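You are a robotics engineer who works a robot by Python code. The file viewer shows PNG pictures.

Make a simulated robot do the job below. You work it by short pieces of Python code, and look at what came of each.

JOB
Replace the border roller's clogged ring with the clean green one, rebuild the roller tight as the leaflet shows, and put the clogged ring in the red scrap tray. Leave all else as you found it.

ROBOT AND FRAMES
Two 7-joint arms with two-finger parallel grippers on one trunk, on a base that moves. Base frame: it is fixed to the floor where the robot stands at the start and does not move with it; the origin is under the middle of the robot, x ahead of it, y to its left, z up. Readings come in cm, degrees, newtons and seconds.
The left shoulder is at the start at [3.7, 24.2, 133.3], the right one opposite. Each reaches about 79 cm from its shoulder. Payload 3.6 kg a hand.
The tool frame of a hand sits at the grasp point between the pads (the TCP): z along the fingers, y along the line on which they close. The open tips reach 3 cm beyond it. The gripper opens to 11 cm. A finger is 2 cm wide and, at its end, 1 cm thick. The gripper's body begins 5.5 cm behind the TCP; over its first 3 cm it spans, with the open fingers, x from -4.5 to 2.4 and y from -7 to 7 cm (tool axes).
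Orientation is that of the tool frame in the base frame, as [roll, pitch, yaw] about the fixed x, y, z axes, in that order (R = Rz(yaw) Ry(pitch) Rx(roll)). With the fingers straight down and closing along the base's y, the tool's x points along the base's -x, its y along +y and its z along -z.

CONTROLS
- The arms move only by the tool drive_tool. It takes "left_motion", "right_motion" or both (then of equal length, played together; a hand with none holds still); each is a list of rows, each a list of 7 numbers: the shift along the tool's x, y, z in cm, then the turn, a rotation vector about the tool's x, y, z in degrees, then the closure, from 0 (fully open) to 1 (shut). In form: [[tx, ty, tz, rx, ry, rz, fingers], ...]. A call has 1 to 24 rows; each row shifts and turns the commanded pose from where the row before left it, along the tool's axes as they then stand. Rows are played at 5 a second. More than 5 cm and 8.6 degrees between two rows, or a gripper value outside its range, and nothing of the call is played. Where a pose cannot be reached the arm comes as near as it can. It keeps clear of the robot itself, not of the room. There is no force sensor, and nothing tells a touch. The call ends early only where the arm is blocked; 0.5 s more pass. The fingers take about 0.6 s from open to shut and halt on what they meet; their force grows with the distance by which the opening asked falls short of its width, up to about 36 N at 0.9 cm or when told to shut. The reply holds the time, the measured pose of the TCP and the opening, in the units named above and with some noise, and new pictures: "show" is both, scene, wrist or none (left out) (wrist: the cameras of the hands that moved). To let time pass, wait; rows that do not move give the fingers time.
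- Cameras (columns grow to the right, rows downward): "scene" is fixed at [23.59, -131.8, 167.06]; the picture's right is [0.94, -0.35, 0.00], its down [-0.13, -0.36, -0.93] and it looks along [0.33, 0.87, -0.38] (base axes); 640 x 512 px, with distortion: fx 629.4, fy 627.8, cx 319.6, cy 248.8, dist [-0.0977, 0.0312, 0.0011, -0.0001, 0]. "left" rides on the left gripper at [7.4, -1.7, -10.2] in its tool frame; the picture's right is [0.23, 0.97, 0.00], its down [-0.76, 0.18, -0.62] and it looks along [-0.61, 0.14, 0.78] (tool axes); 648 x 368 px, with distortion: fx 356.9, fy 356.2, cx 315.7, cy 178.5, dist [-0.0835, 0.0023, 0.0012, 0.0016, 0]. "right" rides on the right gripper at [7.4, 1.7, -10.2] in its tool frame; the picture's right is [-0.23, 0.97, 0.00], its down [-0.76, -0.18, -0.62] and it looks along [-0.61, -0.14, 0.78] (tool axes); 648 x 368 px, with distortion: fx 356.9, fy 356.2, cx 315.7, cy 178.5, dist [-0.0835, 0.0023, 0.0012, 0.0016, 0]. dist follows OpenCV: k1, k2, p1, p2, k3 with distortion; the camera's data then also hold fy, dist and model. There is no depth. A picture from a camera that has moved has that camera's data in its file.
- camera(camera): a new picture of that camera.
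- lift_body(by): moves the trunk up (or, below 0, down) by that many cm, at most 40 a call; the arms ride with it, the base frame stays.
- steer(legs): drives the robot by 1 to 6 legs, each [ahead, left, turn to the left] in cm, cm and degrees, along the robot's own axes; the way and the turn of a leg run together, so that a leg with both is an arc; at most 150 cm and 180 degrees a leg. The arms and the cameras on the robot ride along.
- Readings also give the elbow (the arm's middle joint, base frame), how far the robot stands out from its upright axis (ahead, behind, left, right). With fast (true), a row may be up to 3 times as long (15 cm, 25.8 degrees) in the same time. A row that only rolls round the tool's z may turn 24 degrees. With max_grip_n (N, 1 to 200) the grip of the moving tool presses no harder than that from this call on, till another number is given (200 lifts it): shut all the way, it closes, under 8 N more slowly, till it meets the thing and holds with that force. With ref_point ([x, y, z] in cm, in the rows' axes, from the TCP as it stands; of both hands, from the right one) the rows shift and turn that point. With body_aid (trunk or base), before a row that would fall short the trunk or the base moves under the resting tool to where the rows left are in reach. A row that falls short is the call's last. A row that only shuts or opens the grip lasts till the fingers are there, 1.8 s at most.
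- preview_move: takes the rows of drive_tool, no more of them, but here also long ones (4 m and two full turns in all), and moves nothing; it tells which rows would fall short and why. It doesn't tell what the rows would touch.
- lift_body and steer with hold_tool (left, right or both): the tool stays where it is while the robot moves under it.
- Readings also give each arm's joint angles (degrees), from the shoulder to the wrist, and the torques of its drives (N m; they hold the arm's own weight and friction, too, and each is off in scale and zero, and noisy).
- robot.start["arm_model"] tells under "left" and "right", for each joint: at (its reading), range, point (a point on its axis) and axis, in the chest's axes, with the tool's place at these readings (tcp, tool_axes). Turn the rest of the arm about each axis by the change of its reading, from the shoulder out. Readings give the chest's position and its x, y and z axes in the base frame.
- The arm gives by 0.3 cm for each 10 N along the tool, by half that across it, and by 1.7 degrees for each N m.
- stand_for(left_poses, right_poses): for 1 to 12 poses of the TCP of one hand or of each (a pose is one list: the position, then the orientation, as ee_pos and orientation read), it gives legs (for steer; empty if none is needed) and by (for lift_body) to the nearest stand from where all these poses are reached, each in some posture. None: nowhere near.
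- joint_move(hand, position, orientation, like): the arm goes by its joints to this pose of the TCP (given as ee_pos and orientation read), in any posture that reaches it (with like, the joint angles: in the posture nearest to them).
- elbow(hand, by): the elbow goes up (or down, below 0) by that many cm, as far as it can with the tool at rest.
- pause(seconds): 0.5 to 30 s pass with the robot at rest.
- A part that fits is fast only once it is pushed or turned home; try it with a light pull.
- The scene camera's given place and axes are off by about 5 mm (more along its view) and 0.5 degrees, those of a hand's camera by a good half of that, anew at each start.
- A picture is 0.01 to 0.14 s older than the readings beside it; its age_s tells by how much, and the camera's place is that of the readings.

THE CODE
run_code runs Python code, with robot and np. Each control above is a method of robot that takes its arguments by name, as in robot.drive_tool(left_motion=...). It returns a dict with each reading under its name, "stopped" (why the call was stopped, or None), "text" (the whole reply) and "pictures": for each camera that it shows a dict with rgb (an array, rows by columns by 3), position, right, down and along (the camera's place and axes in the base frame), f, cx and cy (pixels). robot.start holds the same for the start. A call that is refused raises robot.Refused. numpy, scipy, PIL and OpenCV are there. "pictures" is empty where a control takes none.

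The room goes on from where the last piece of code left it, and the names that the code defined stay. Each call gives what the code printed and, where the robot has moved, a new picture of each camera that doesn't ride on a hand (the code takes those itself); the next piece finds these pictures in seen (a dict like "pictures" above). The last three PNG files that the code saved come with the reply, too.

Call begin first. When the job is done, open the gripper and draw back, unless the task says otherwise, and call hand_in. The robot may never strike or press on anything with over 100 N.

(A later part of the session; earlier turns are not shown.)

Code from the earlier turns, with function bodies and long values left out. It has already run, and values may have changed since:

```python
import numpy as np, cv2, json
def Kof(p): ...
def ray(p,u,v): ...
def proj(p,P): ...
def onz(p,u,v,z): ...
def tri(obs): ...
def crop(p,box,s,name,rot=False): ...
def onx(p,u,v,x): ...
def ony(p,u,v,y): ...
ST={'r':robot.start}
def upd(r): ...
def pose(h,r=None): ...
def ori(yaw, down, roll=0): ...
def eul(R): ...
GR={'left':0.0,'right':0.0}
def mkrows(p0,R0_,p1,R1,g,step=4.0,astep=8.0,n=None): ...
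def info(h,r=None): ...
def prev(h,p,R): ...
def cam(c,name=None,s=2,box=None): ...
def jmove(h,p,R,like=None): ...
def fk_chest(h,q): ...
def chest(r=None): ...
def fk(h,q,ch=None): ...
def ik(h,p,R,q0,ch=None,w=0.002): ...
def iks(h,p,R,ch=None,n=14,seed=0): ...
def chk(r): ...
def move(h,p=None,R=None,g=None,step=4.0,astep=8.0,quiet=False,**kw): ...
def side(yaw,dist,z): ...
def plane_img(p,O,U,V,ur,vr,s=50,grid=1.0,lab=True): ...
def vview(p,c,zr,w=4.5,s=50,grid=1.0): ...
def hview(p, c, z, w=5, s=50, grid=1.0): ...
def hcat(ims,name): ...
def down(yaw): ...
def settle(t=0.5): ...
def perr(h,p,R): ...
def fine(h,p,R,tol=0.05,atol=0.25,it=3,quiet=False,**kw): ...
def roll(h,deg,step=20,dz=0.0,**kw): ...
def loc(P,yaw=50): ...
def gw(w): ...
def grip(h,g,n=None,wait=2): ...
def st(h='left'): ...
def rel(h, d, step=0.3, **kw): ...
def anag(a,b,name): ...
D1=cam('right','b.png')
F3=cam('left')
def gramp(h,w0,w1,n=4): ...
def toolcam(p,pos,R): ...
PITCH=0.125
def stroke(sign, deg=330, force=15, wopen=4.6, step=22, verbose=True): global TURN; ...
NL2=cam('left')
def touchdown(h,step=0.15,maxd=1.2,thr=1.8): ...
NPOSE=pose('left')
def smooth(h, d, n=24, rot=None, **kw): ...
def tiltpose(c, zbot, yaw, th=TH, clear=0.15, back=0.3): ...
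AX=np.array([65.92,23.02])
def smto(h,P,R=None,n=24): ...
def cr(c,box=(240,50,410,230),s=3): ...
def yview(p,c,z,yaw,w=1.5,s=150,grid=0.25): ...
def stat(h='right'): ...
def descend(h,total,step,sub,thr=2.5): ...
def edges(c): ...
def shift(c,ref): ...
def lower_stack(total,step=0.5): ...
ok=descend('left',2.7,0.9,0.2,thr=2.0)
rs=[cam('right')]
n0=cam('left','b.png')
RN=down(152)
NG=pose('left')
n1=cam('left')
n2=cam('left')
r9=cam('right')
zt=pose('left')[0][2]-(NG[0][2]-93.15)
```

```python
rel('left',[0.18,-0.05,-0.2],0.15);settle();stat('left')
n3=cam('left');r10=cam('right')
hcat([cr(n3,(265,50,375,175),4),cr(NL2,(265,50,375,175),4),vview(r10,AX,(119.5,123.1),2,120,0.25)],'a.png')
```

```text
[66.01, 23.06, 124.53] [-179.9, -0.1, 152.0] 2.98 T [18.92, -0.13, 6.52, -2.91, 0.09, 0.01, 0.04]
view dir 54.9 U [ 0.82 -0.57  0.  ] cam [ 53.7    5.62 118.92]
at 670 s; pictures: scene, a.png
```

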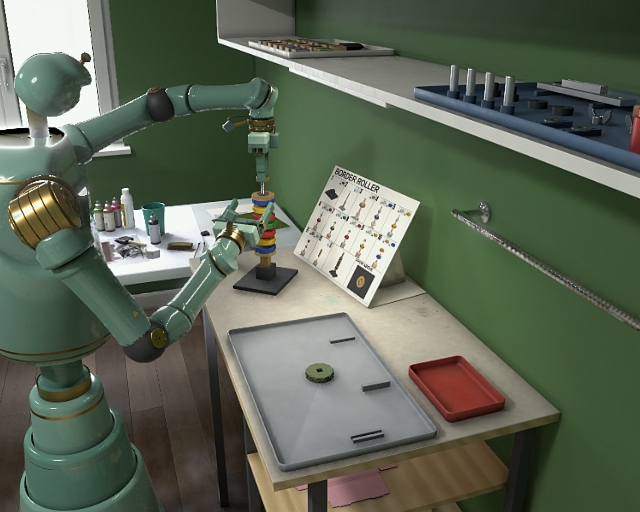

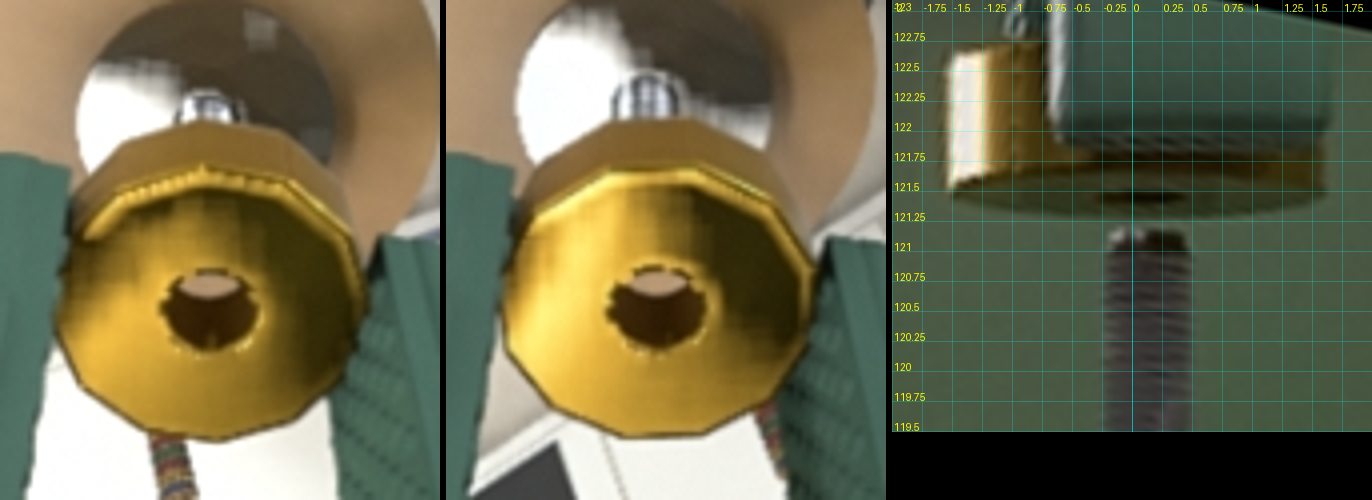

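```python
rel('left',[0.05,-0.025,-0.1]);stat('left')
ok=descend('left',0.8,0.2,0.1,thr=2.0)
rs=[cam('right')];ls=[cam('left')]
if ok:
    ok=descend('left',1.8,0.6,0.2,thr=2.0)
    rs.append(cam('right'));ls.append(cam('left'))
if ok:
    touchdown('left',step=0.1,maxd=0.7,thr=1.2)
    rs.append(cam('right'));ls.append(cam('left'))
hcat([vview(c,AX,(117,123),2,100,0.5) for c in rs],'a.png')
hcat([cr(c,(265,60,375,175),3.5) for c in ls],'b.png')
```

```text
[66.1, 22.9, 124.41] [-179.9, -0.1, 152.0] 2.98 T [18.53, 0.22, 6.55, -3.08, 0.03, 0.03, 0.02]
[66.02, 22.97, 124.39] [-179.9, -0.1, 152.0] 2.98 T [18.77, -0.46, 6.48, -2.99, -0.01, 0.08, 0.05]
[66.02, 22.97, 124.06] [180.0, -0.1, 152.0] 2.98 T [18.74, 0.29, 6.59, -2.82, 0.07, 0.07, 0.05]
[65.98, 22.96, 123.77] [180.0, 0.0, 152.0] 2.98 T [18.44, 0.34, 6.48, -2.87, 0.07, 0.06, 0.07]
[66.17, 22.93, 123.74] [180.0, 0.0, 152.0] 2.98 T [18.41, 0.26, 6.45, -2.68, -0.03, 0.06, 0.09]
[66.09, 22.84, 122.87] [-179.9, -0.1, 152.0] 2.98 T [18.83, 0.26, 6.63, -2.75, 0.06, 0.04, 0.04]
[65.98, 22.89, 122.35] [180.0, -0.1, 152.0] 2.98 T [18.89, 0.24, 6.63, -2.64, 0.06, 0.07, 0.05]
[66.03, 22.98, 121.85] [-179.9, 0.0, 152.0] 2.98 T [18.61, 0.27, 6.84, -2.63, 0.03, 0.06, 0.0]
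  z 121.71 dT -0.43
  z 121.64 dT 0.21
  z 121.68 dT -0.48
  z 121.68 dT -0.98
  z 121.68 dT -3.02
view dir 54.9 U [ 0.82 -0.57  0.  ] cam [ 53.7    5.62 118.92]
view dir 54.9 U [ 0.82 -0.58  0.  ] cam [ 53.69   5.63 118.92]
view dir 54.9 U [ 0.82 -0.58  0.  ] cam [ 53.68   5.61 118.92]
at 680 s; pictures: scene, a.png, b.png
```

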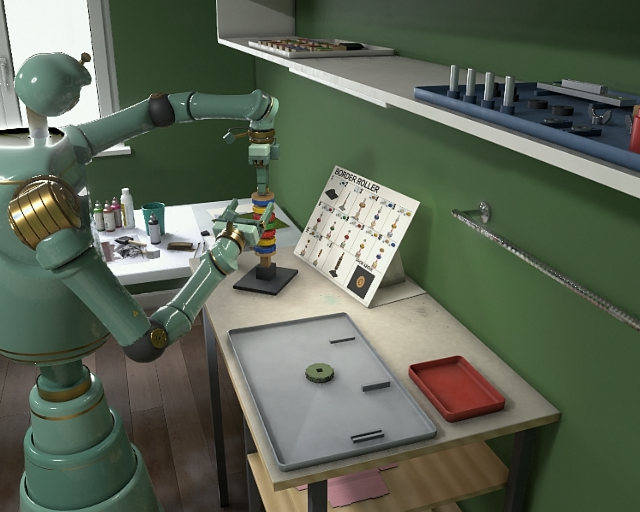

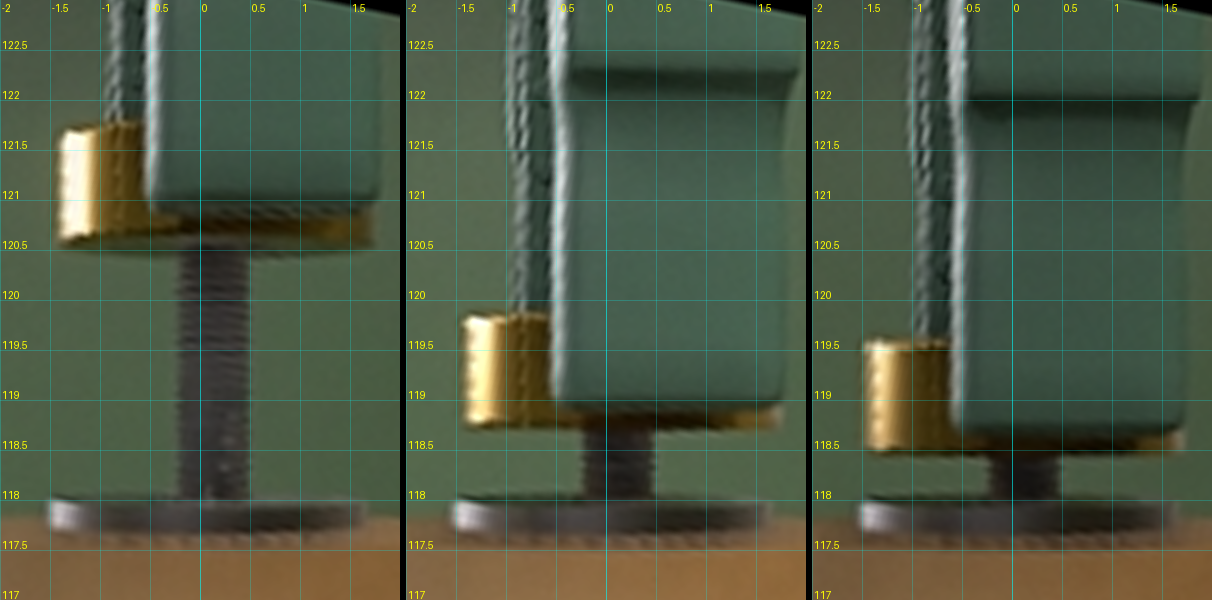

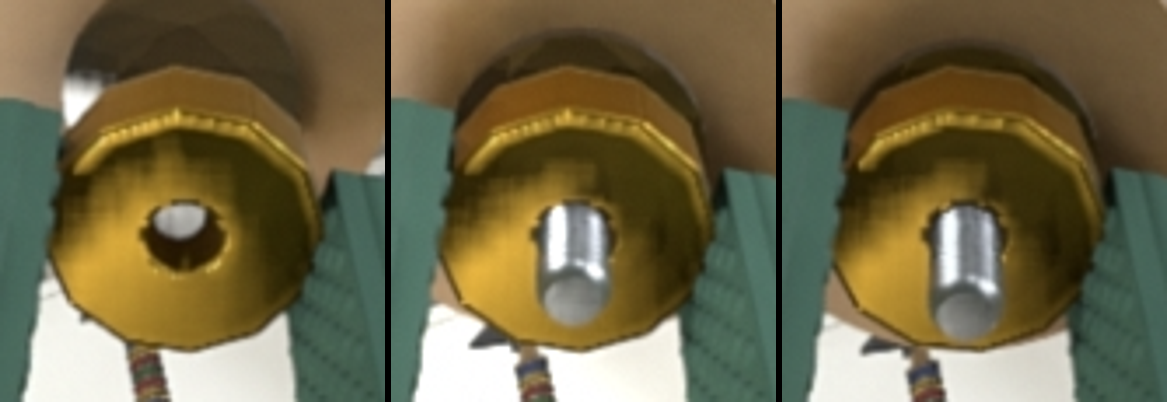

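```python
rel('left',[0,0,0.08])
for i in range(3):
    roll('left',75,step=12.5,dz=0.026);st()
TURN=-225
gramp('left',3.2,4.6,2)
rs=[cam('right')]
for i in range(2):
    stroke(-1,force=20);rs.append(cam('right'))
hcat([vview(c,AX,(117,122),2.2,100,0.5) for c in rs],'a.png')
```

```text
[66.02, 22.97, 121.66] [-180.0, 0.2, 77.4] 2.92 J7 -12.4 T [16.4, 0.21, 5.83, -1.1, -0.18, -0.11, 0.0]
[65.98, 22.89, 121.43] [179.8, 0.0, 2.2] 2.92 J7 -76.8 T [18.17, 0.43, 6.35, 0.15, -0.2, 0.11, -0.01]
[66.01, 23.03, 121.56] [179.8, -0.3, -72.9] 2.92 J7 -147.9 T [18.23, -0.1, 5.83, 0.38, -0.12, 0.07, 0.01]
[66.01, 22.92, 121.34] [-179.8, -0.4, -72.9] 4.57 J7 -147.9 T [18.52, 0.28, 6.16, 0.54, 0.0, 0.06, 0.07]
-555 [ 65.94  22.88 121.45] [66.0, 22.96, 121.44] [180.0, -0.3, -72.9] 3.08 3.06 J7 -148.2 T 18.51 0.04 694.9
-885 [ 65.94  22.99 121.31] [65.9, 22.92, 121.14] [179.9, -0.4, -73.0] 3.12 3.11 J7 -149.5 T 19.26 0.05 704.0
view dir 54.9 U [ 0.82 -0.58  0.  ] cam [ 53.69   5.63 118.93]
view dir 54.9 U [ 0.82 -0.57  0.  ] cam [ 53.7    5.62 118.92]
view dir 54.9 U [ 0.82 -0.57  0.  ] cam [ 53.7    5.62 118.92]
at 705 s; pictures: scene, a.png
```

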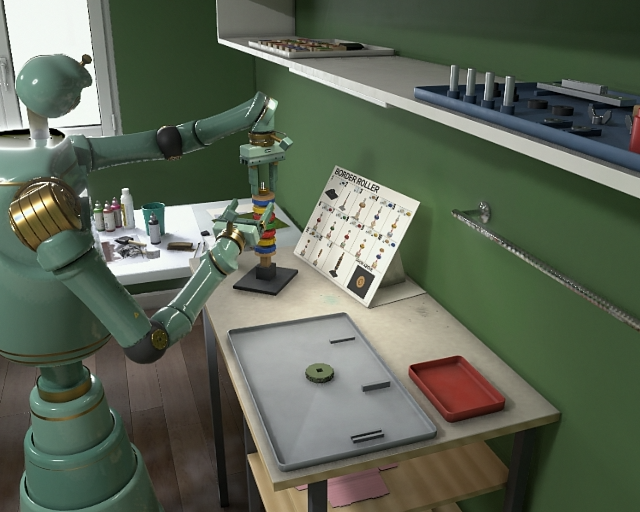

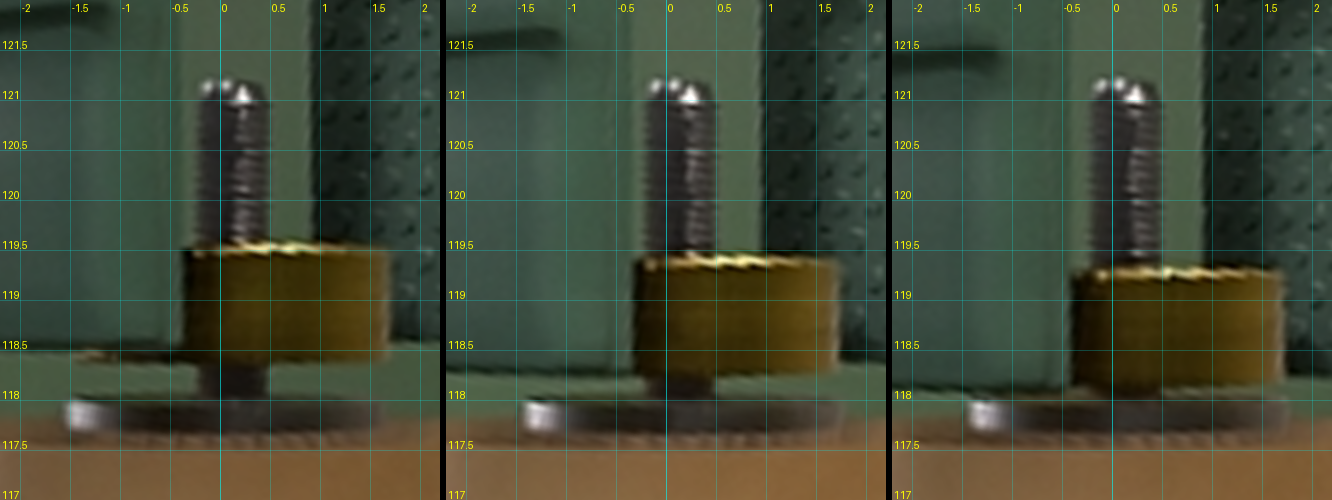

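```python
AX=np.array([66.0,22.95])
GR['right']=gw(9)
move('right',side(50,9,111.5),ori(50,0),step=2,astep=5)
fine('right',side(50,1.0,111.5),ori(50,0),step=2,it=1)
grip('right',gw(6.8));grip('right',1.0,n=40)
rel('left',[0,0,0.12])
roll('left',-330,step=22);st()
t0=cam('left','a.png')
hview(t0,AX,119.2,2,130,0.5).save('b.png')
```

```text
right pos [60.23, 15.99, 111.65] ori [-74.7, -90.0, -55.2] w 9.01 J [38.1, 16.5, -57.2, 102.0, 7.6, -22.5, -139.0] elb [32.77, -22.61, 106.02] t 706.1 stop None
right at [ 65.53  22.15 111.56] err [-0.17  0.03 -0.06] [ 0.   0.  -0.1] J [46.6, 4.0, -59.3, 81.1, 4.9, -15.6, -139.3] w 9.01
right pos [65.49, 22.22, 111.62] ori [-119.7, -89.9, -10.4] w 6.79 J [46.8, 4.0, -59.4, 81.1, 5.1, -15.8, -139.0] elb [36.62, -15.79, 108.55] t 710.3 stop None
right pos [65.55, 22.28, 111.6] ori [-92.4, -89.7, -37.4] w 5.83 J [46.7, 4.0, -59.4, 81.2, 5.1, -15.8, -139.0] elb [36.78, -15.8, 108.62] t 711.1 stop None
[66.06, 23.07, 121.26] [-179.7, -0.1, -102.4] 4.61 J7 147.5 T [18.63, -0.32, 5.88, -4.36, 0.12, 0.09, 0.0]
at 715 s; pictures: scene, a.png, b.png
```

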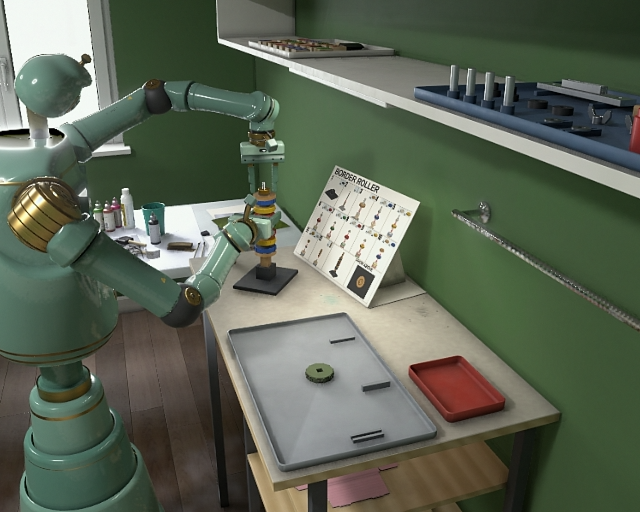

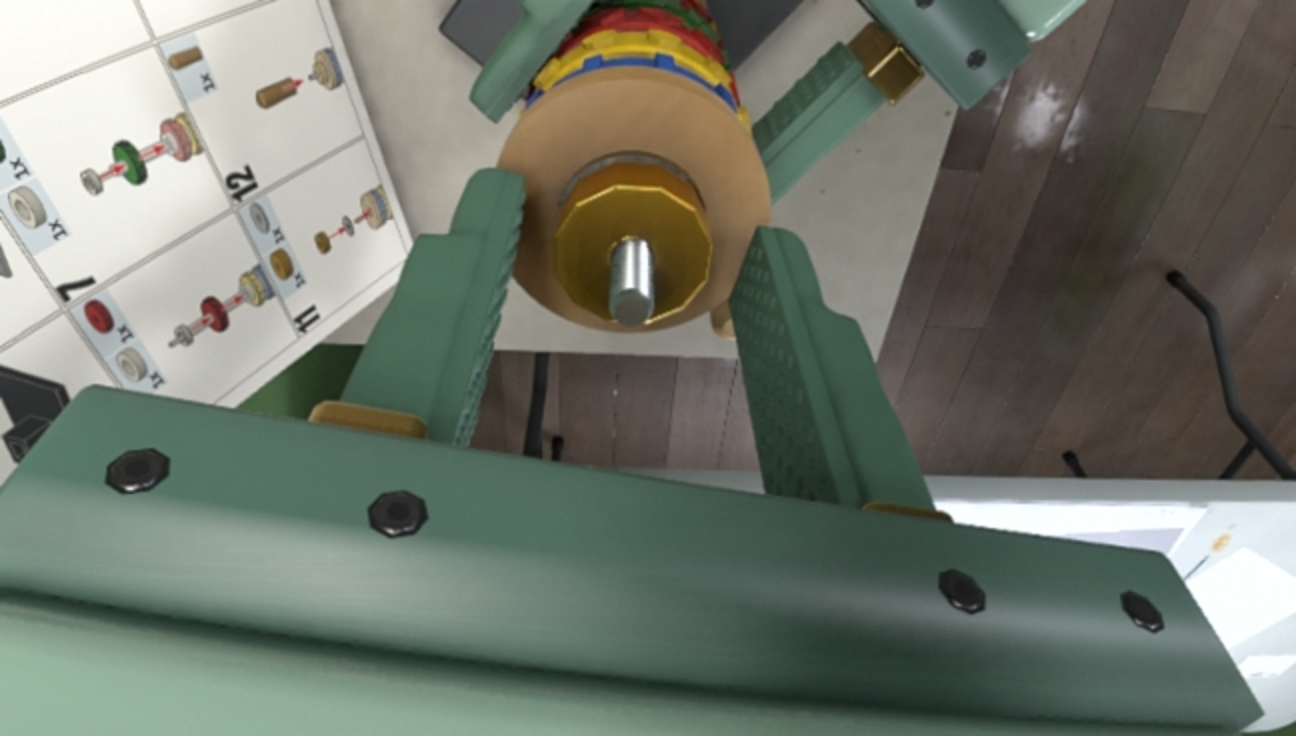

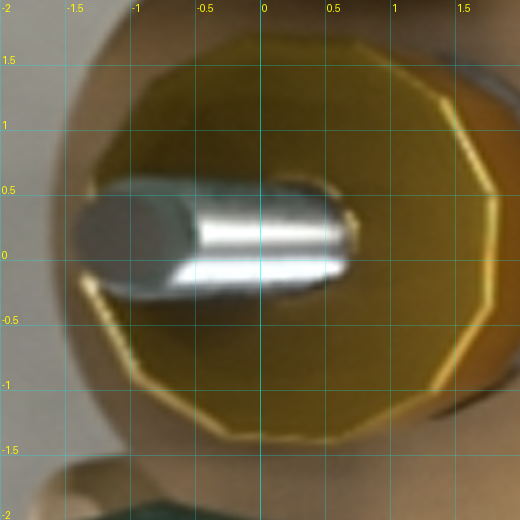

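```python
roll('left',20);rel('left',[0.1,-0.1,0])
grip('left',gw(3.8));grip('left',1.0,n=40)
def yawL(): 
    R=pose('left')[1];return np.degrees(np.arctan2(R[1,0],R[0,0]))
def tighten(total,step,lim=0.3):
    global TURN
    d=0
    while d<total-1e-6:
        y0=yawL();roll('left',step,step=min(step,10),dz=PITCH*step/360);d+=step;TURN-=step;r=ST['r']
        print(TURN,'turned',round((y0-yawL()+180)%360-180,1),r['left_ee_pos'],r['left_gripper_width'],'J7',r['left_joint angles'][6],'T7',r['left_joint torques'][6],'T1',r['left_joint torques'][0])
        if r['left_joint torques'][6]<-lim or r['stopped']: return True
    return False
tighten(300,20,lim=0.2)
t1=cam('left','a.png')
```

```text
left pos [66.19, 22.69, 121.21] ori [-179.9, -0.2, -122.7] w 3.78 J [117.1, 19.0, -114.5, 65.9, 148.9, -102.5, 130.1] elb [42.64, 39.62, 141.27] t 717.3 stop None
left pos [66.04, 22.85, 121.27] ori [-179.8, -0.2, -122.7] w 3.1 J [117.1, 19.2, -114.5, 66.1, 148.9, -102.4, 130.2] elb [42.6, 39.71, 141.54] t 718.1 stop None
-905 turned 20.3 [66.21, 22.82, 121.3] 3.1 J7 112.8 T7 -0.03 T1 20.22
-925 turned 20.1 [66.09, 22.82, 121.33] 3.1 J7 95.5 T7 0.01 T1 19.58
-945 turned 19.6 [66.23, 22.84, 121.22] 3.1 J7 78.3 T7 0.0 T1 20.68
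-965 turned 20.3 [66.21, 22.71, 121.12] 3.1 J7 60.8 T7 0.05 T1 22.93
-985 turned 20.0 [66.18, 22.71, 121.12] 3.1 J7 43.4 T7 -0.02 T1 22.55
-1005 turned 20.0 [66.16, 22.75, 121.17] 3.1 J7 25.9 T7 0.0 T1 22.61
-1025 turned 20.1 [66.14, 22.78, 121.17] 3.1 J7 8.5 T7 0.01 T1 23.0
-1045 turned 19.8 [66.13, 22.82, 121.2] 3.1 J7 -8.9 T7 0.08 T1 23.25
-1065 turned 20.1 [66.14, 22.79, 121.2] 3.1 J7 -26.0 T7 0.0 T1 22.96
-1085 turned 19.9 [66.12, 22.88, 121.17] 3.1 J7 -42.8 T7 0.0 T1 22.92
-1105 turned 19.9 [66.1, 22.89, 121.16] 3.1 J7 -61.4 T7 0.01 T1 22.87
-1125 turned 20.2 [66.14, 22.9, 121.16] 3.1 J7 -82.1 T7 0.01 T1 23.53
-1145 turned 20.1 [66.24, 22.76, 121.21] 3.1 J7 -101.6 T7 -0.01 T1 22.83
-1165 turned 19.8 [66.2, 22.74, 121.21] 3.1 J7 -121.7 T7 0.05 T1 23.54
-1185 turned 20.1 [66.26, 22.77, 121.21] 3.1 J7 -141.2 T7 0.02 T1 22.8
at 731 s; pictures: scene, a.png
```

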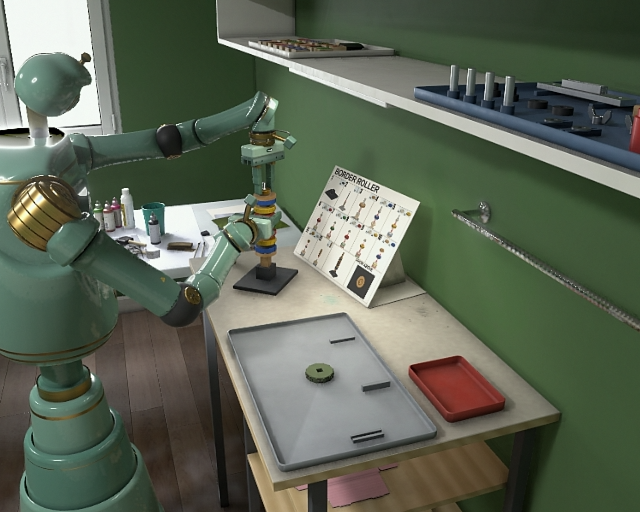

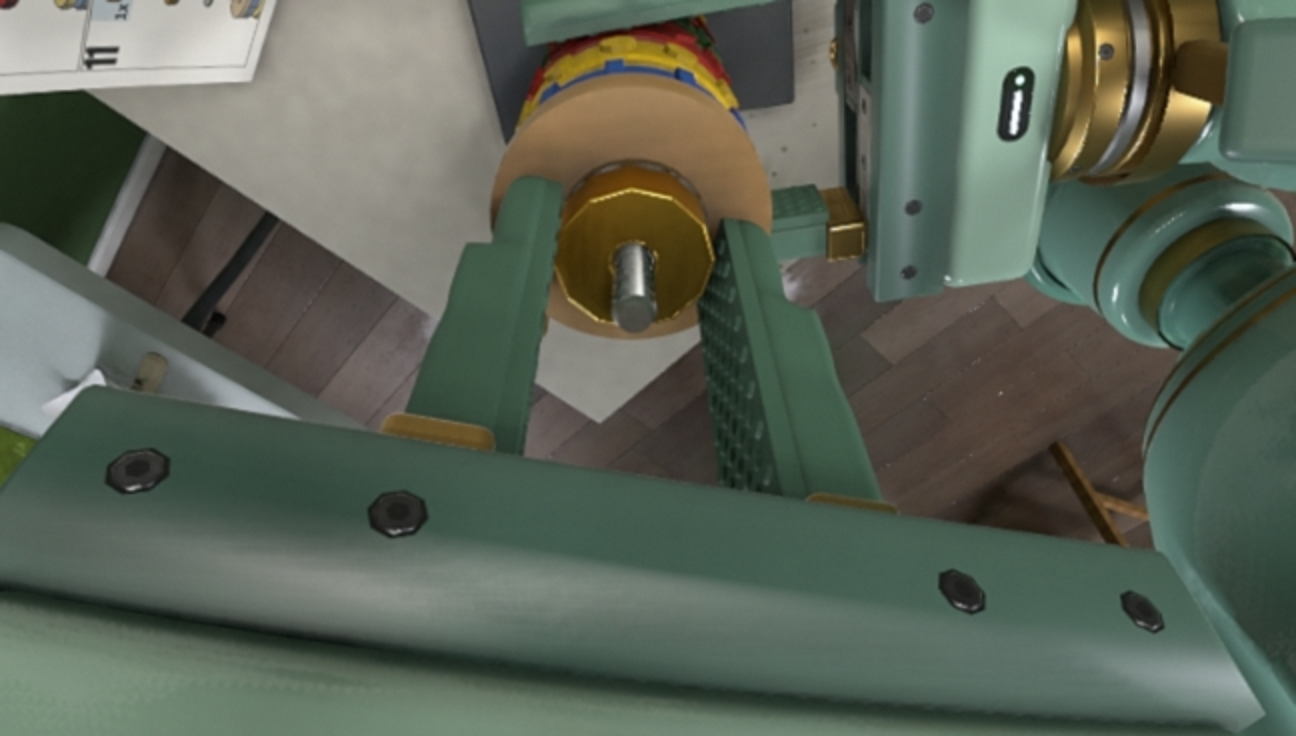

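```python
gramp('left',3.3,4.6,2);st('right')
roll('left',-300,step=22);st()
p=pose('left')[0];rel('left',[0,0,121.2-p[2]]);st()
grip('left',gw(3.8));grip('left',1.0,n=40)
tighten(300,15,lim=0.15)
t2=cam('left','a.png');st('right')
```

```text
[66.15, 22.74, 121.33] [-179.9, -0.4, -63.0] 4.63 J7 -141.2 T [18.84, -0.45, 6.31, 0.17, 0.02, 0.08, 0.03]
[65.46, 22.21, 111.61] [-83.6, -89.7, -46.3] 5.83 J7 -139.1 T [11.78, -3.0, 3.54, 4.11, -0.03, -0.02, 0.01]
[66.19, 22.73, 121.36] [-179.8, 0.0, -122.8] 4.63 J7 130.5 T [18.37, -0.3, 5.94, -3.87, 0.15, 0.09, 0.08]
[66.1, 22.76, 121.08] [-179.8, 0.0, -122.8] 4.63 J7 130.5 T [17.89, -0.48, 6.36, -3.9, 0.17, -0.03, 0.01]
left pos [66.09, 22.76, 121.1] ori [-179.8, 0.0, -122.8] w 3.82 J [116.4, 19.1, -114.0, 65.9, 148.2, -102.6, 130.5] elb [43.01, 39.73, 141.42] t 737.1 stop None
left pos [66.1, 22.79, 121.09] ori [-179.9, 0.0, -122.8] w 3.01 J [116.4, 19.0, -114.0, 65.8, 148.2, -102.7, 130.5] elb [43.01, 39.73, 141.42] t 737.9 stop None
-1200 turned 15.1 [66.05, 22.81, 121.08] 2.88 J7 117.5 T7 -0.01 T1 17.98
-1215 turned 14.8 [66.1, 22.77, 121.17] 2.88 J7 104.7 T7 -0.02 T1 17.82
-1230 turned 15.2 [66.13, 22.79, 121.16] 2.88 J7 91.4 T7 -0.01 T1 18.02
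-1245 turned 15.2 [66.1, 22.84, 121.19] 2.88 J7 78.3 T7 -0.02 T1 17.94
-1260 turned 14.5 [66.15, 22.85, 121.26] 2.88 J7 65.4 T7 0.0 T1 18.0
-1275 turned 15.4 [66.03, 22.85, 121.13] 2.88 J7 52.0 T7 -0.01 T1 18.14
-1290 turned 14.8 [66.08, 22.81, 121.13] 2.88 J7 39.0 T7 0.07 T1 18.78
-1305 turned 14.9 [66.03, 22.81, 121.12] 2.87 J7 25.9 T7 -0.01 T1 18.16
-1320 turned 15.1 [66.08, 22.75, 121.15] 2.87 J7 12.5 T7 -0.01 T1 18.57
-1335 turned 14.9 [66.03, 22.78, 121.15] 2.87 J7 -0.4 T7 0.01 T1 19.6
-1350 turned 15.1 [66.17, 22.79, 121.09] 2.88 J7 -13.7 T7 -0.01 T1 20.1
-1365 turned 15.0 [66.11, 22.92, 121.07] 2.87 J7 -26.5 T7 0.0 T1 18.48
-1380 turned 15.2 [66.15, 22.93, 121.06] 2.87 J7 -39.8 T7 0.02 T1 18.29
-1395 turned 14.9 [66.07, 22.96, 121.06] 2.88 J7 -52.1 T7 -0.04 T1 18.31
-1410 turned 14.9 [66.09, 22.92, 121.05] 2.87 J7 -66.6 T7 -0.06 T1 18.31
-1425 turned 14.8 [66.1, 22.95, 121.05] 2.87 J7 -80.3 T7 -0.12 T1 19.53
-1440 turned 15.2 [66.11, 22.95, 121.05] 2.87 J7 -96.3 T7 -0.14 T1 19.3
-1455 turned 15.0 [66.15, 22.93, 121.05] 2.87 J7 -112.1 T7 -0.22 T1 19.85
[65.58, 22.14, 111.63] [-94.3, -89.5, -35.6] 5.83 J7 -138.7 T [12.75, -3.93, 3.64, 5.33, -0.12, 0.53, -0.13]
at 752 s; pictures: scene, a.png
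```

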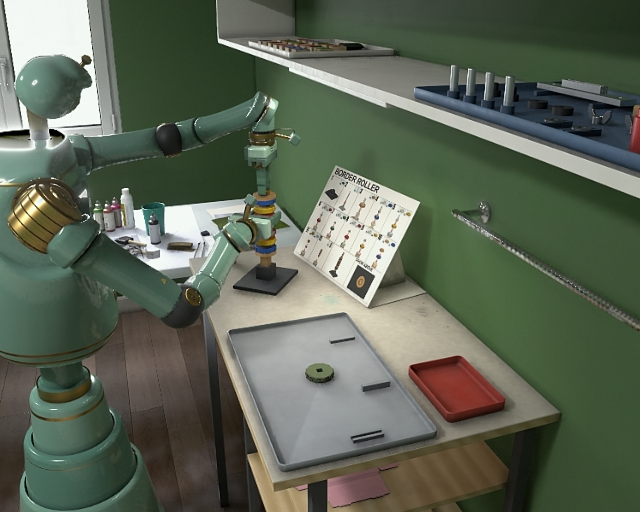

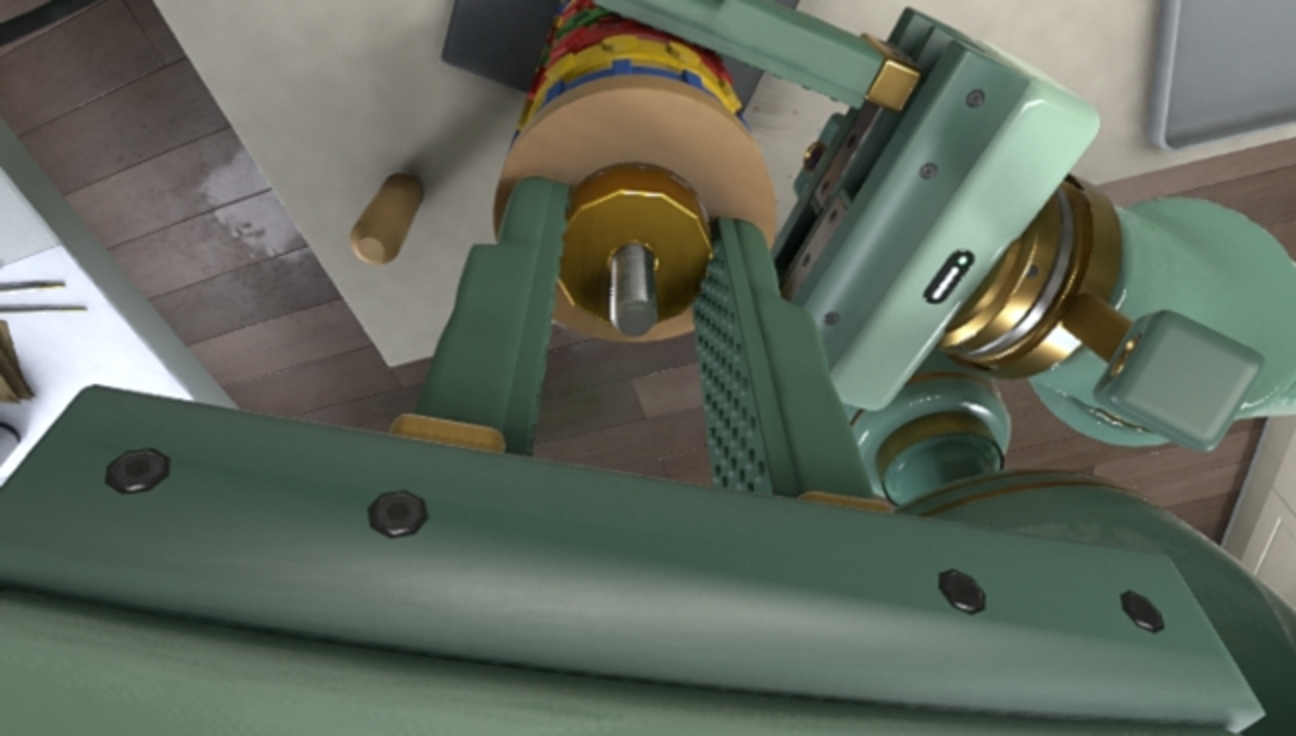

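```python
tighten(44,4,lim=0.55)
t3=cam('left');st('right')
hcat([cr(c,(240,0,400,200),4) for c in (t2,t3)],'a.png')
```

```text
-1459 turned 3.7 [66.14, 22.97, 121.04] 2.87 J7 -115.4 T7 -0.25 T1 19.87
-1463 turned 3.9 [66.11, 22.94, 121.04] 2.87 J7 -119.9 T7 -0.16 T1 19.79
-1467 turned 3.6 [66.27, 22.89, 121.03] 2.87 J7 -123.0 T7 -0.29 T1 20.1
-1471 turned 4.2 [66.15, 22.92, 121.12] 2.87 J7 -127.4 T7 -0.3 T1 20.7
-1475 turned 4.2 [66.15, 22.94, 121.12] 2.88 J7 -130.9 T7 -0.35 T1 18.92
-1479 turned 3.8 [66.04, 22.87, 121.12] 2.87 J7 -135.5 T7 -0.24 T1 19.52
-1483 turned 3.9 [66.08, 22.87, 121.12] 2.87 J7 -138.7 T7 -0.36 T1 19.56
-1487 turned 3.9 [66.04, 22.87, 121.12] 2.87 J7 -141.9 T7 -0.34 T1 20.01
-1491 turned 4.0 [66.08, 22.9, 121.04] 2.87 J7 -145.4 T7 -0.43 T1 19.58
-1495 turned 3.9 [66.07, 22.88, 121.04] 2.88 J7 -148.5 T7 -0.45 T1 19.99
-1499 turned 3.8 [66.08, 22.92, 121.04] 2.88 J7 -151.7 T7 -0.47 T1 20.15
[65.55, 22.26, 111.66] [-85.9, -89.8, -44.0] 5.83 J7 -139.2 T [12.55, -3.99, 3.55, 5.02, -0.17, 0.33, -0.11]
at 757 s; pictures: scene, a.png
```

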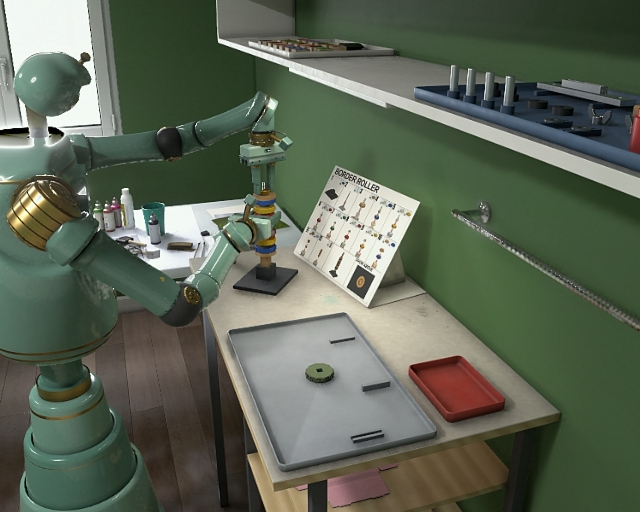

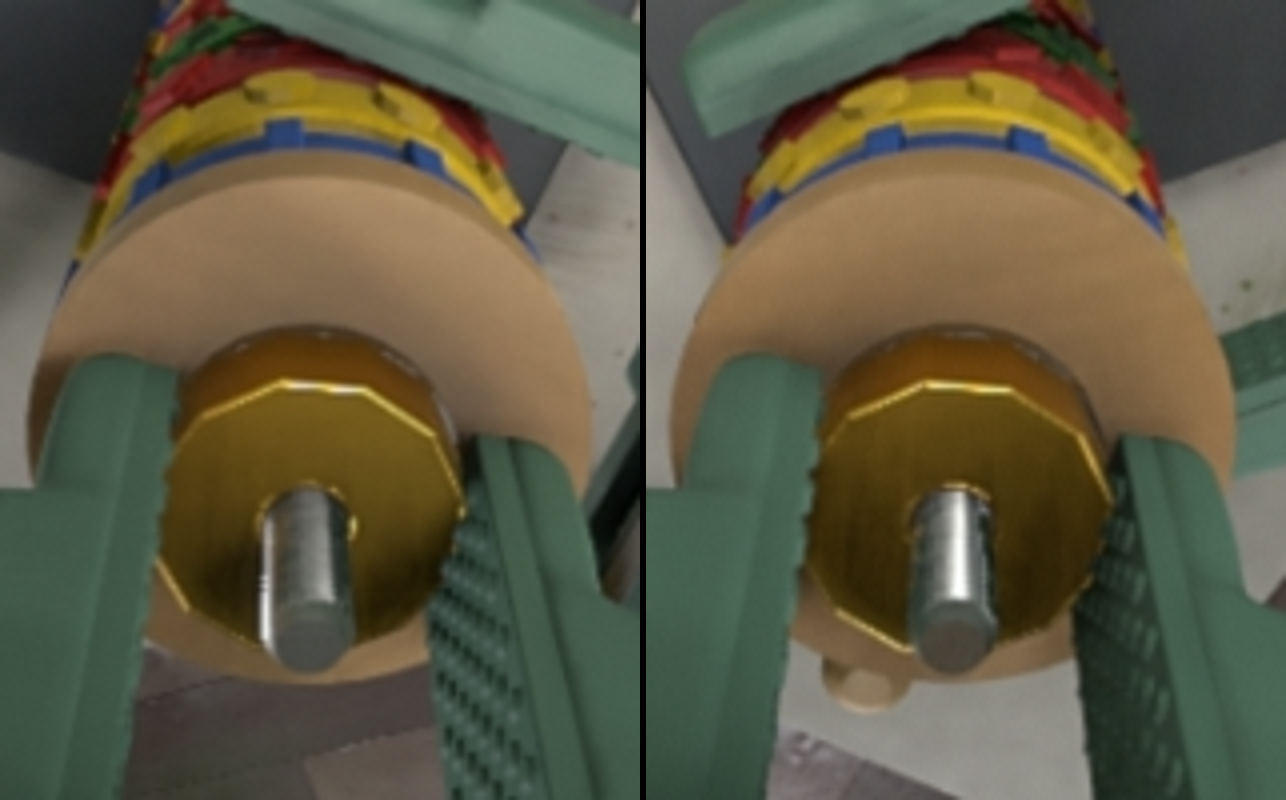

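```python
gramp('left',3.0,4.6,4)
rel('left',[0,0,5],1.0)
gramp('right',5.8,7,4);gramp('right',8,9,2)
move('right',side(50,9,111.5),ori(50,0),step=2)
fine('right',side(50,9,116.5),ori(50,-22),it=1,step=2,astep=5)
h0=cam('right')
hcat([vview(c,AX,(115,123),3.2,100,0.5) for c in (D1,h0)],'a.png')
GR['left']=gw(6)
roll('left',-212)
move('left',[59,38,126],down(140),step=4)
fine('left',[59.9,39.55,104],down(140),it=1,step=4)
h1=cam('left','b.png')
hview(h1,(59.9,39.55),98.75,2,130,0.5).save('c.png')
```

```text
[66.11, 22.87, 121.03] [-179.9, -0.1, -76.9] 4.6 J7 -152.5 T [18.53, 0.18, 6.07, 0.6, 0.09, 0.09, 0.06]
[65.62, 22.21, 111.49] [-73.7, -89.9, -56.3] 6.96 J7 -139.2 T [13.58, -4.21, 4.33, 5.75, -0.06, 0.51, 0.1]
[65.7, 22.24, 111.56] [-104.9, -89.9, -25.2] 8.94 J7 -139.1 T [13.08, -4.7, 4.36, 5.53, -0.12, 0.54, 0.07]
right pos [60.2, 16.04, 111.54] ori [-115.6, -89.9, -14.5] w 8.94 J [38.3, 16.7, -58.2, 101.4, 4.8, -21.9, -136.1] elb [32.72, -22.67, 106.28] t 763.3 stop None
right at [ 60.18  15.86 116.69] err [ 0.03  0.2  -0.19] [-0.11  0.34 -0.26] J [28.1, 6.3, -44.1, 95.3, -14.5, 5.7, -145.2] w 8.94
view dir 53.4 U [ 0.8 -0.6  0. ] cam [ 52.26   4.45 118.33]
view dir 54.9 U [ 0.82 -0.58  0.  ] cam [ 53.75   5.52 119.76]
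left pos [59.11, 38.22, 125.88] ori [-179.9, 0.4, 139.9] w 5.96 J [128.2, 47.0, -115.0, 87.9, 149.6, -112.3, 33.1] elb [33.98, 53.1, 142.67] t 770.5 stop None
left at [ 59.98  39.45 103.94] err [-0.08  0.1   0.06] [ 0.17 -0.27 -0.4 ] J [101.2, 49.3, -115.1, 89.3, 120.2, -84.2, 22.8] w 5.96
at 774 s; pictures: scene, a.png, b.png, c.png
```

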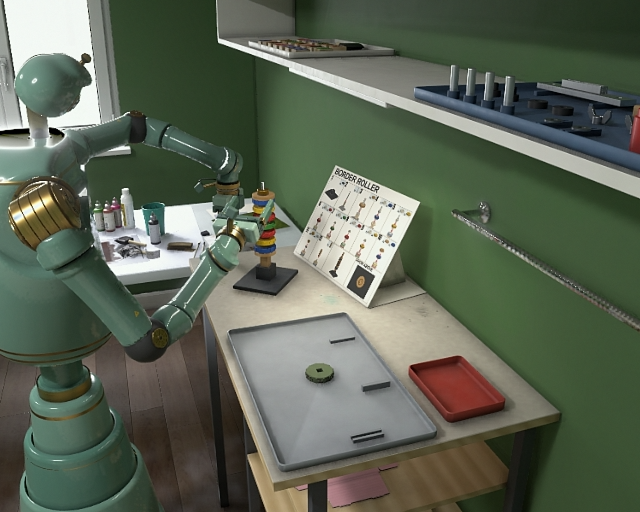

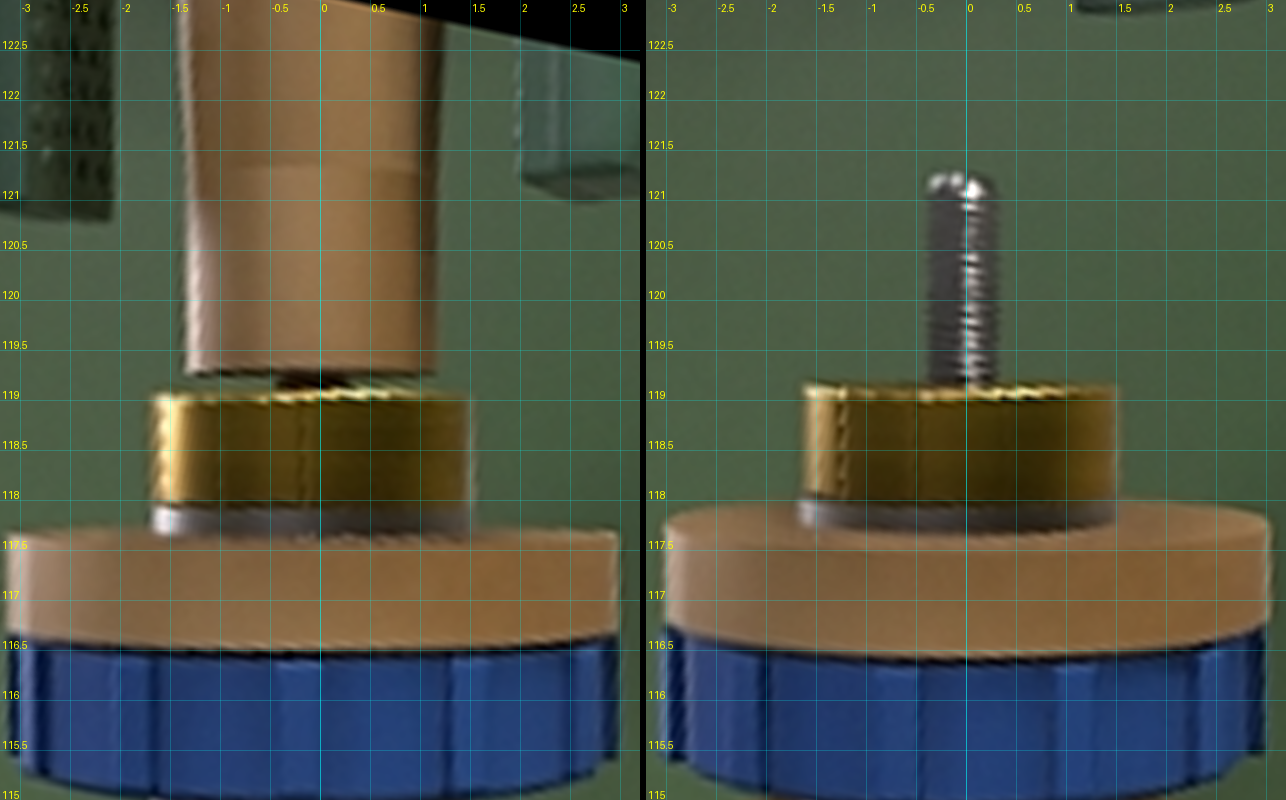

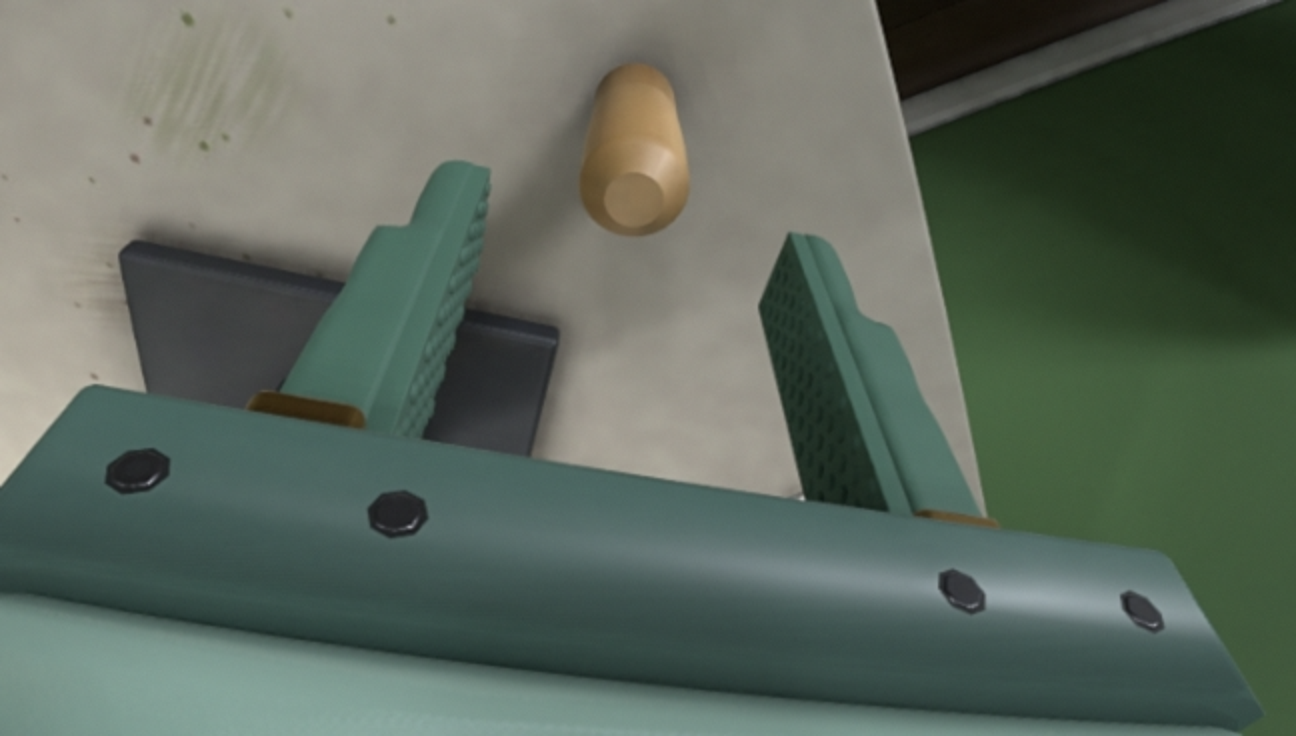

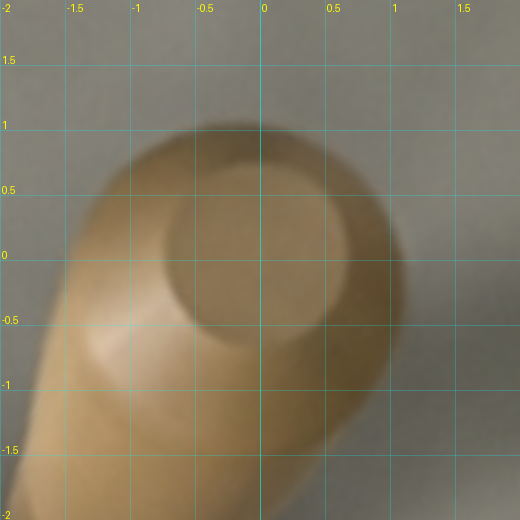

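```python
RH=down(140)
fine('left',[59.95,39.58,96.8],RH,it=1,step=1.5)
h2=cam('left')
gramp('left',4.5,3.2,3);grip('left',1.0,n=40);stat('left');HG=pose('left')
h3=cam('left')
rel('left',[0,0,2],0.4)
smto('left',[59.5,39,112],RH,n=10)
smto('left',[60,37,128],RH,n=12)
smto('left',[65.95,23.0,128],RH,n=14)
fine('left',[65.95,23.0,126.6],RH,it=1,step=0.5)
h4=cam('left');h5=cam('right')
hcat([cr(c,(250,20,390,230),2.4) for c in (h2,h3,h4,F3)],'a.png')
vview(h5,AX,(118,123.5),2.5,150,0.25).save('b.png')
```

```text
left at [59.79 39.62 96.69] err [ 0.16 -0.04  0.11] [ 0.09  0.58 -0.  ] J [91.3, 47.1, -114.6, 84.9, 111.4, -74.7, 19.0] w 5.96
[59.67, 39.66, 96.72] [179.8, 0.3, 140.0] 3.18 J7 19.0 T [15.93, 0.54, 6.78, -1.48, 0.11, -0.01, 0.04]
left pos [59.7, 39.68, 96.71] ori [179.8, 0.3, 140.0] w 2.57 J [91.3, 47.1, -114.5, 84.6, 111.6, -74.8, 18.9] elb [37.53, 52.99, 128.44] t 778.7 stop None
[59.7, 39.68, 96.71] [179.8, 0.3, 140.0] 2.57 T [15.44, 0.02, 6.51, -1.47, 0.11, 0.09, 0.05]
left pos [59.58, 39.06, 112.06] ori [-179.9, 0.0, 140.0] w 2.57 J [110.6, 50.6, -114.1, 92.5, 128.9, -94.6, 27.3] elb [35.62, 54.62, 135.77] t 782.3 stop None
left pos [60.09, 37.05, 127.94] ori [-179.9, -0.1, 140.0] w 2.57 J [129.5, 42.9, -115.3, 83.1, 153.4, -115.2, 33.6] elb [35.08, 51.45, 143.68] t 785.1 stop None
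left pos [65.92, 22.87, 128.16] ori [-179.9, -0.1, 140.0] w 2.57 J [120.2, 17.6, -108.8, 59.8, 155.5, -116.1, 37.9] elb [42.01, 38.87, 143.76] t 788.1 stop None
left at [ 66.03  22.79 126.34] err [-0.08  0.21  0.26] [ 0.18  0.37 -0.1 ] J [118.7, 18.6, -108.4, 61.9, 152.5, -113.3, 37.5] w 2.57
view dir 54.9 U [ 0.82 -0.58  0.  ] cam [ 53.75   5.52 119.76]
at 791 s; pictures: scene, a.png, b.png
```

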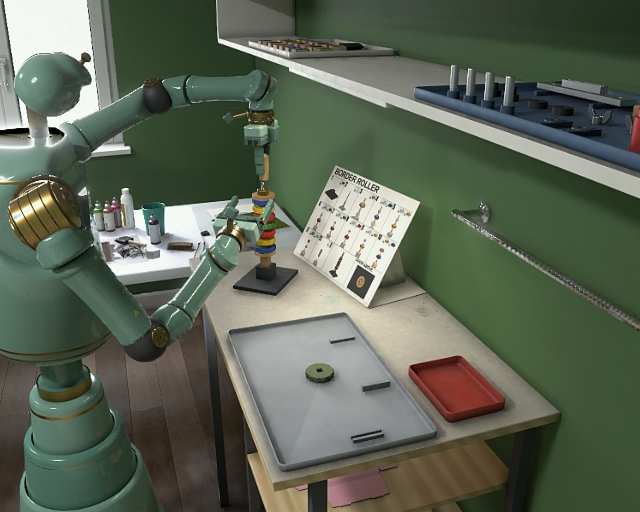

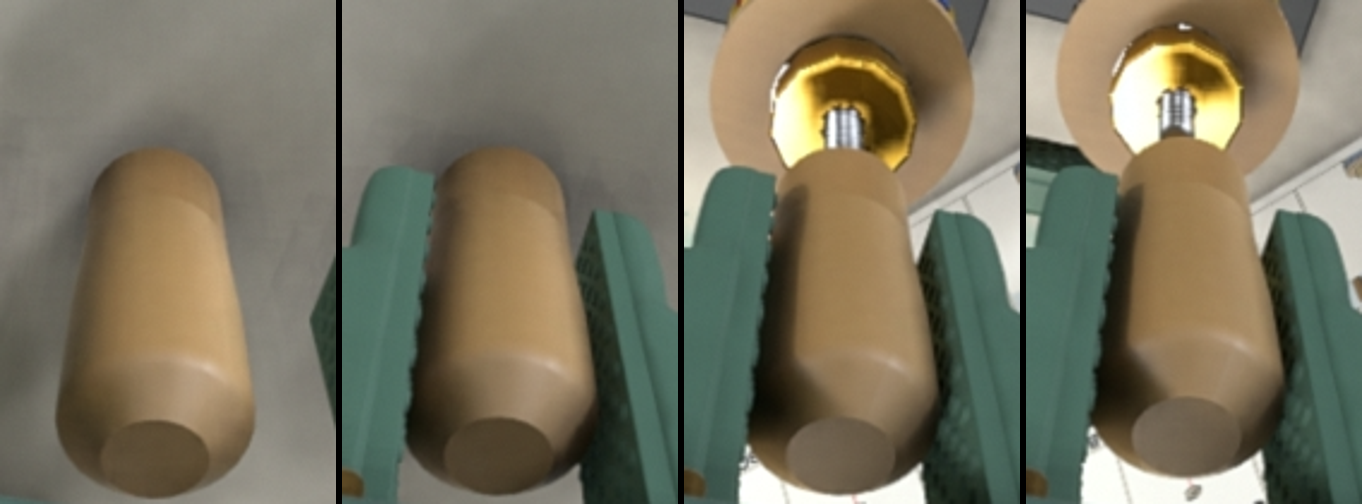

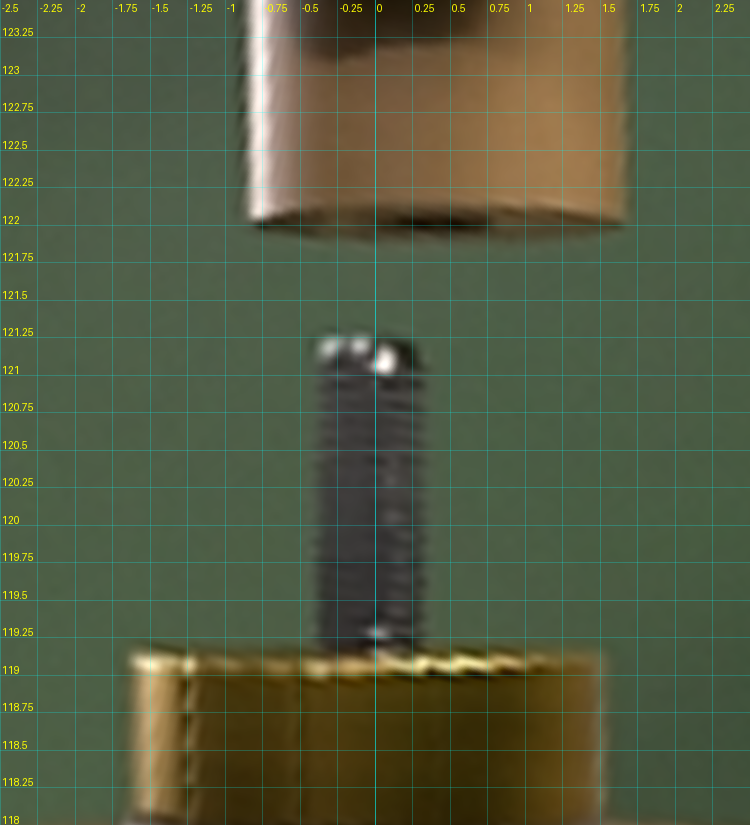

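```python
rel('left',[-0.30,0.35,-0.2],0.2);rel('left',[0,0,-0.3],0.15);settle();stat('left')
h6=cam('left');h7=cam('right')
hcat([cr(h6,(270,20,370,140),6),vview(h7,AX,(119,123),2,180,0.25)],'a.png')
```

```text
[65.73, 23.24, 125.98] [179.7, 0.5, 139.9] 2.57 T [18.56, 0.05, 6.12, -3.52, 0.08, 0.01, 0.06]
view dir 54.9 U [ 0.82 -0.58  0.  ] cam [ 53.75   5.52 119.76]
at 793 s; pictures: scene, a.png
```

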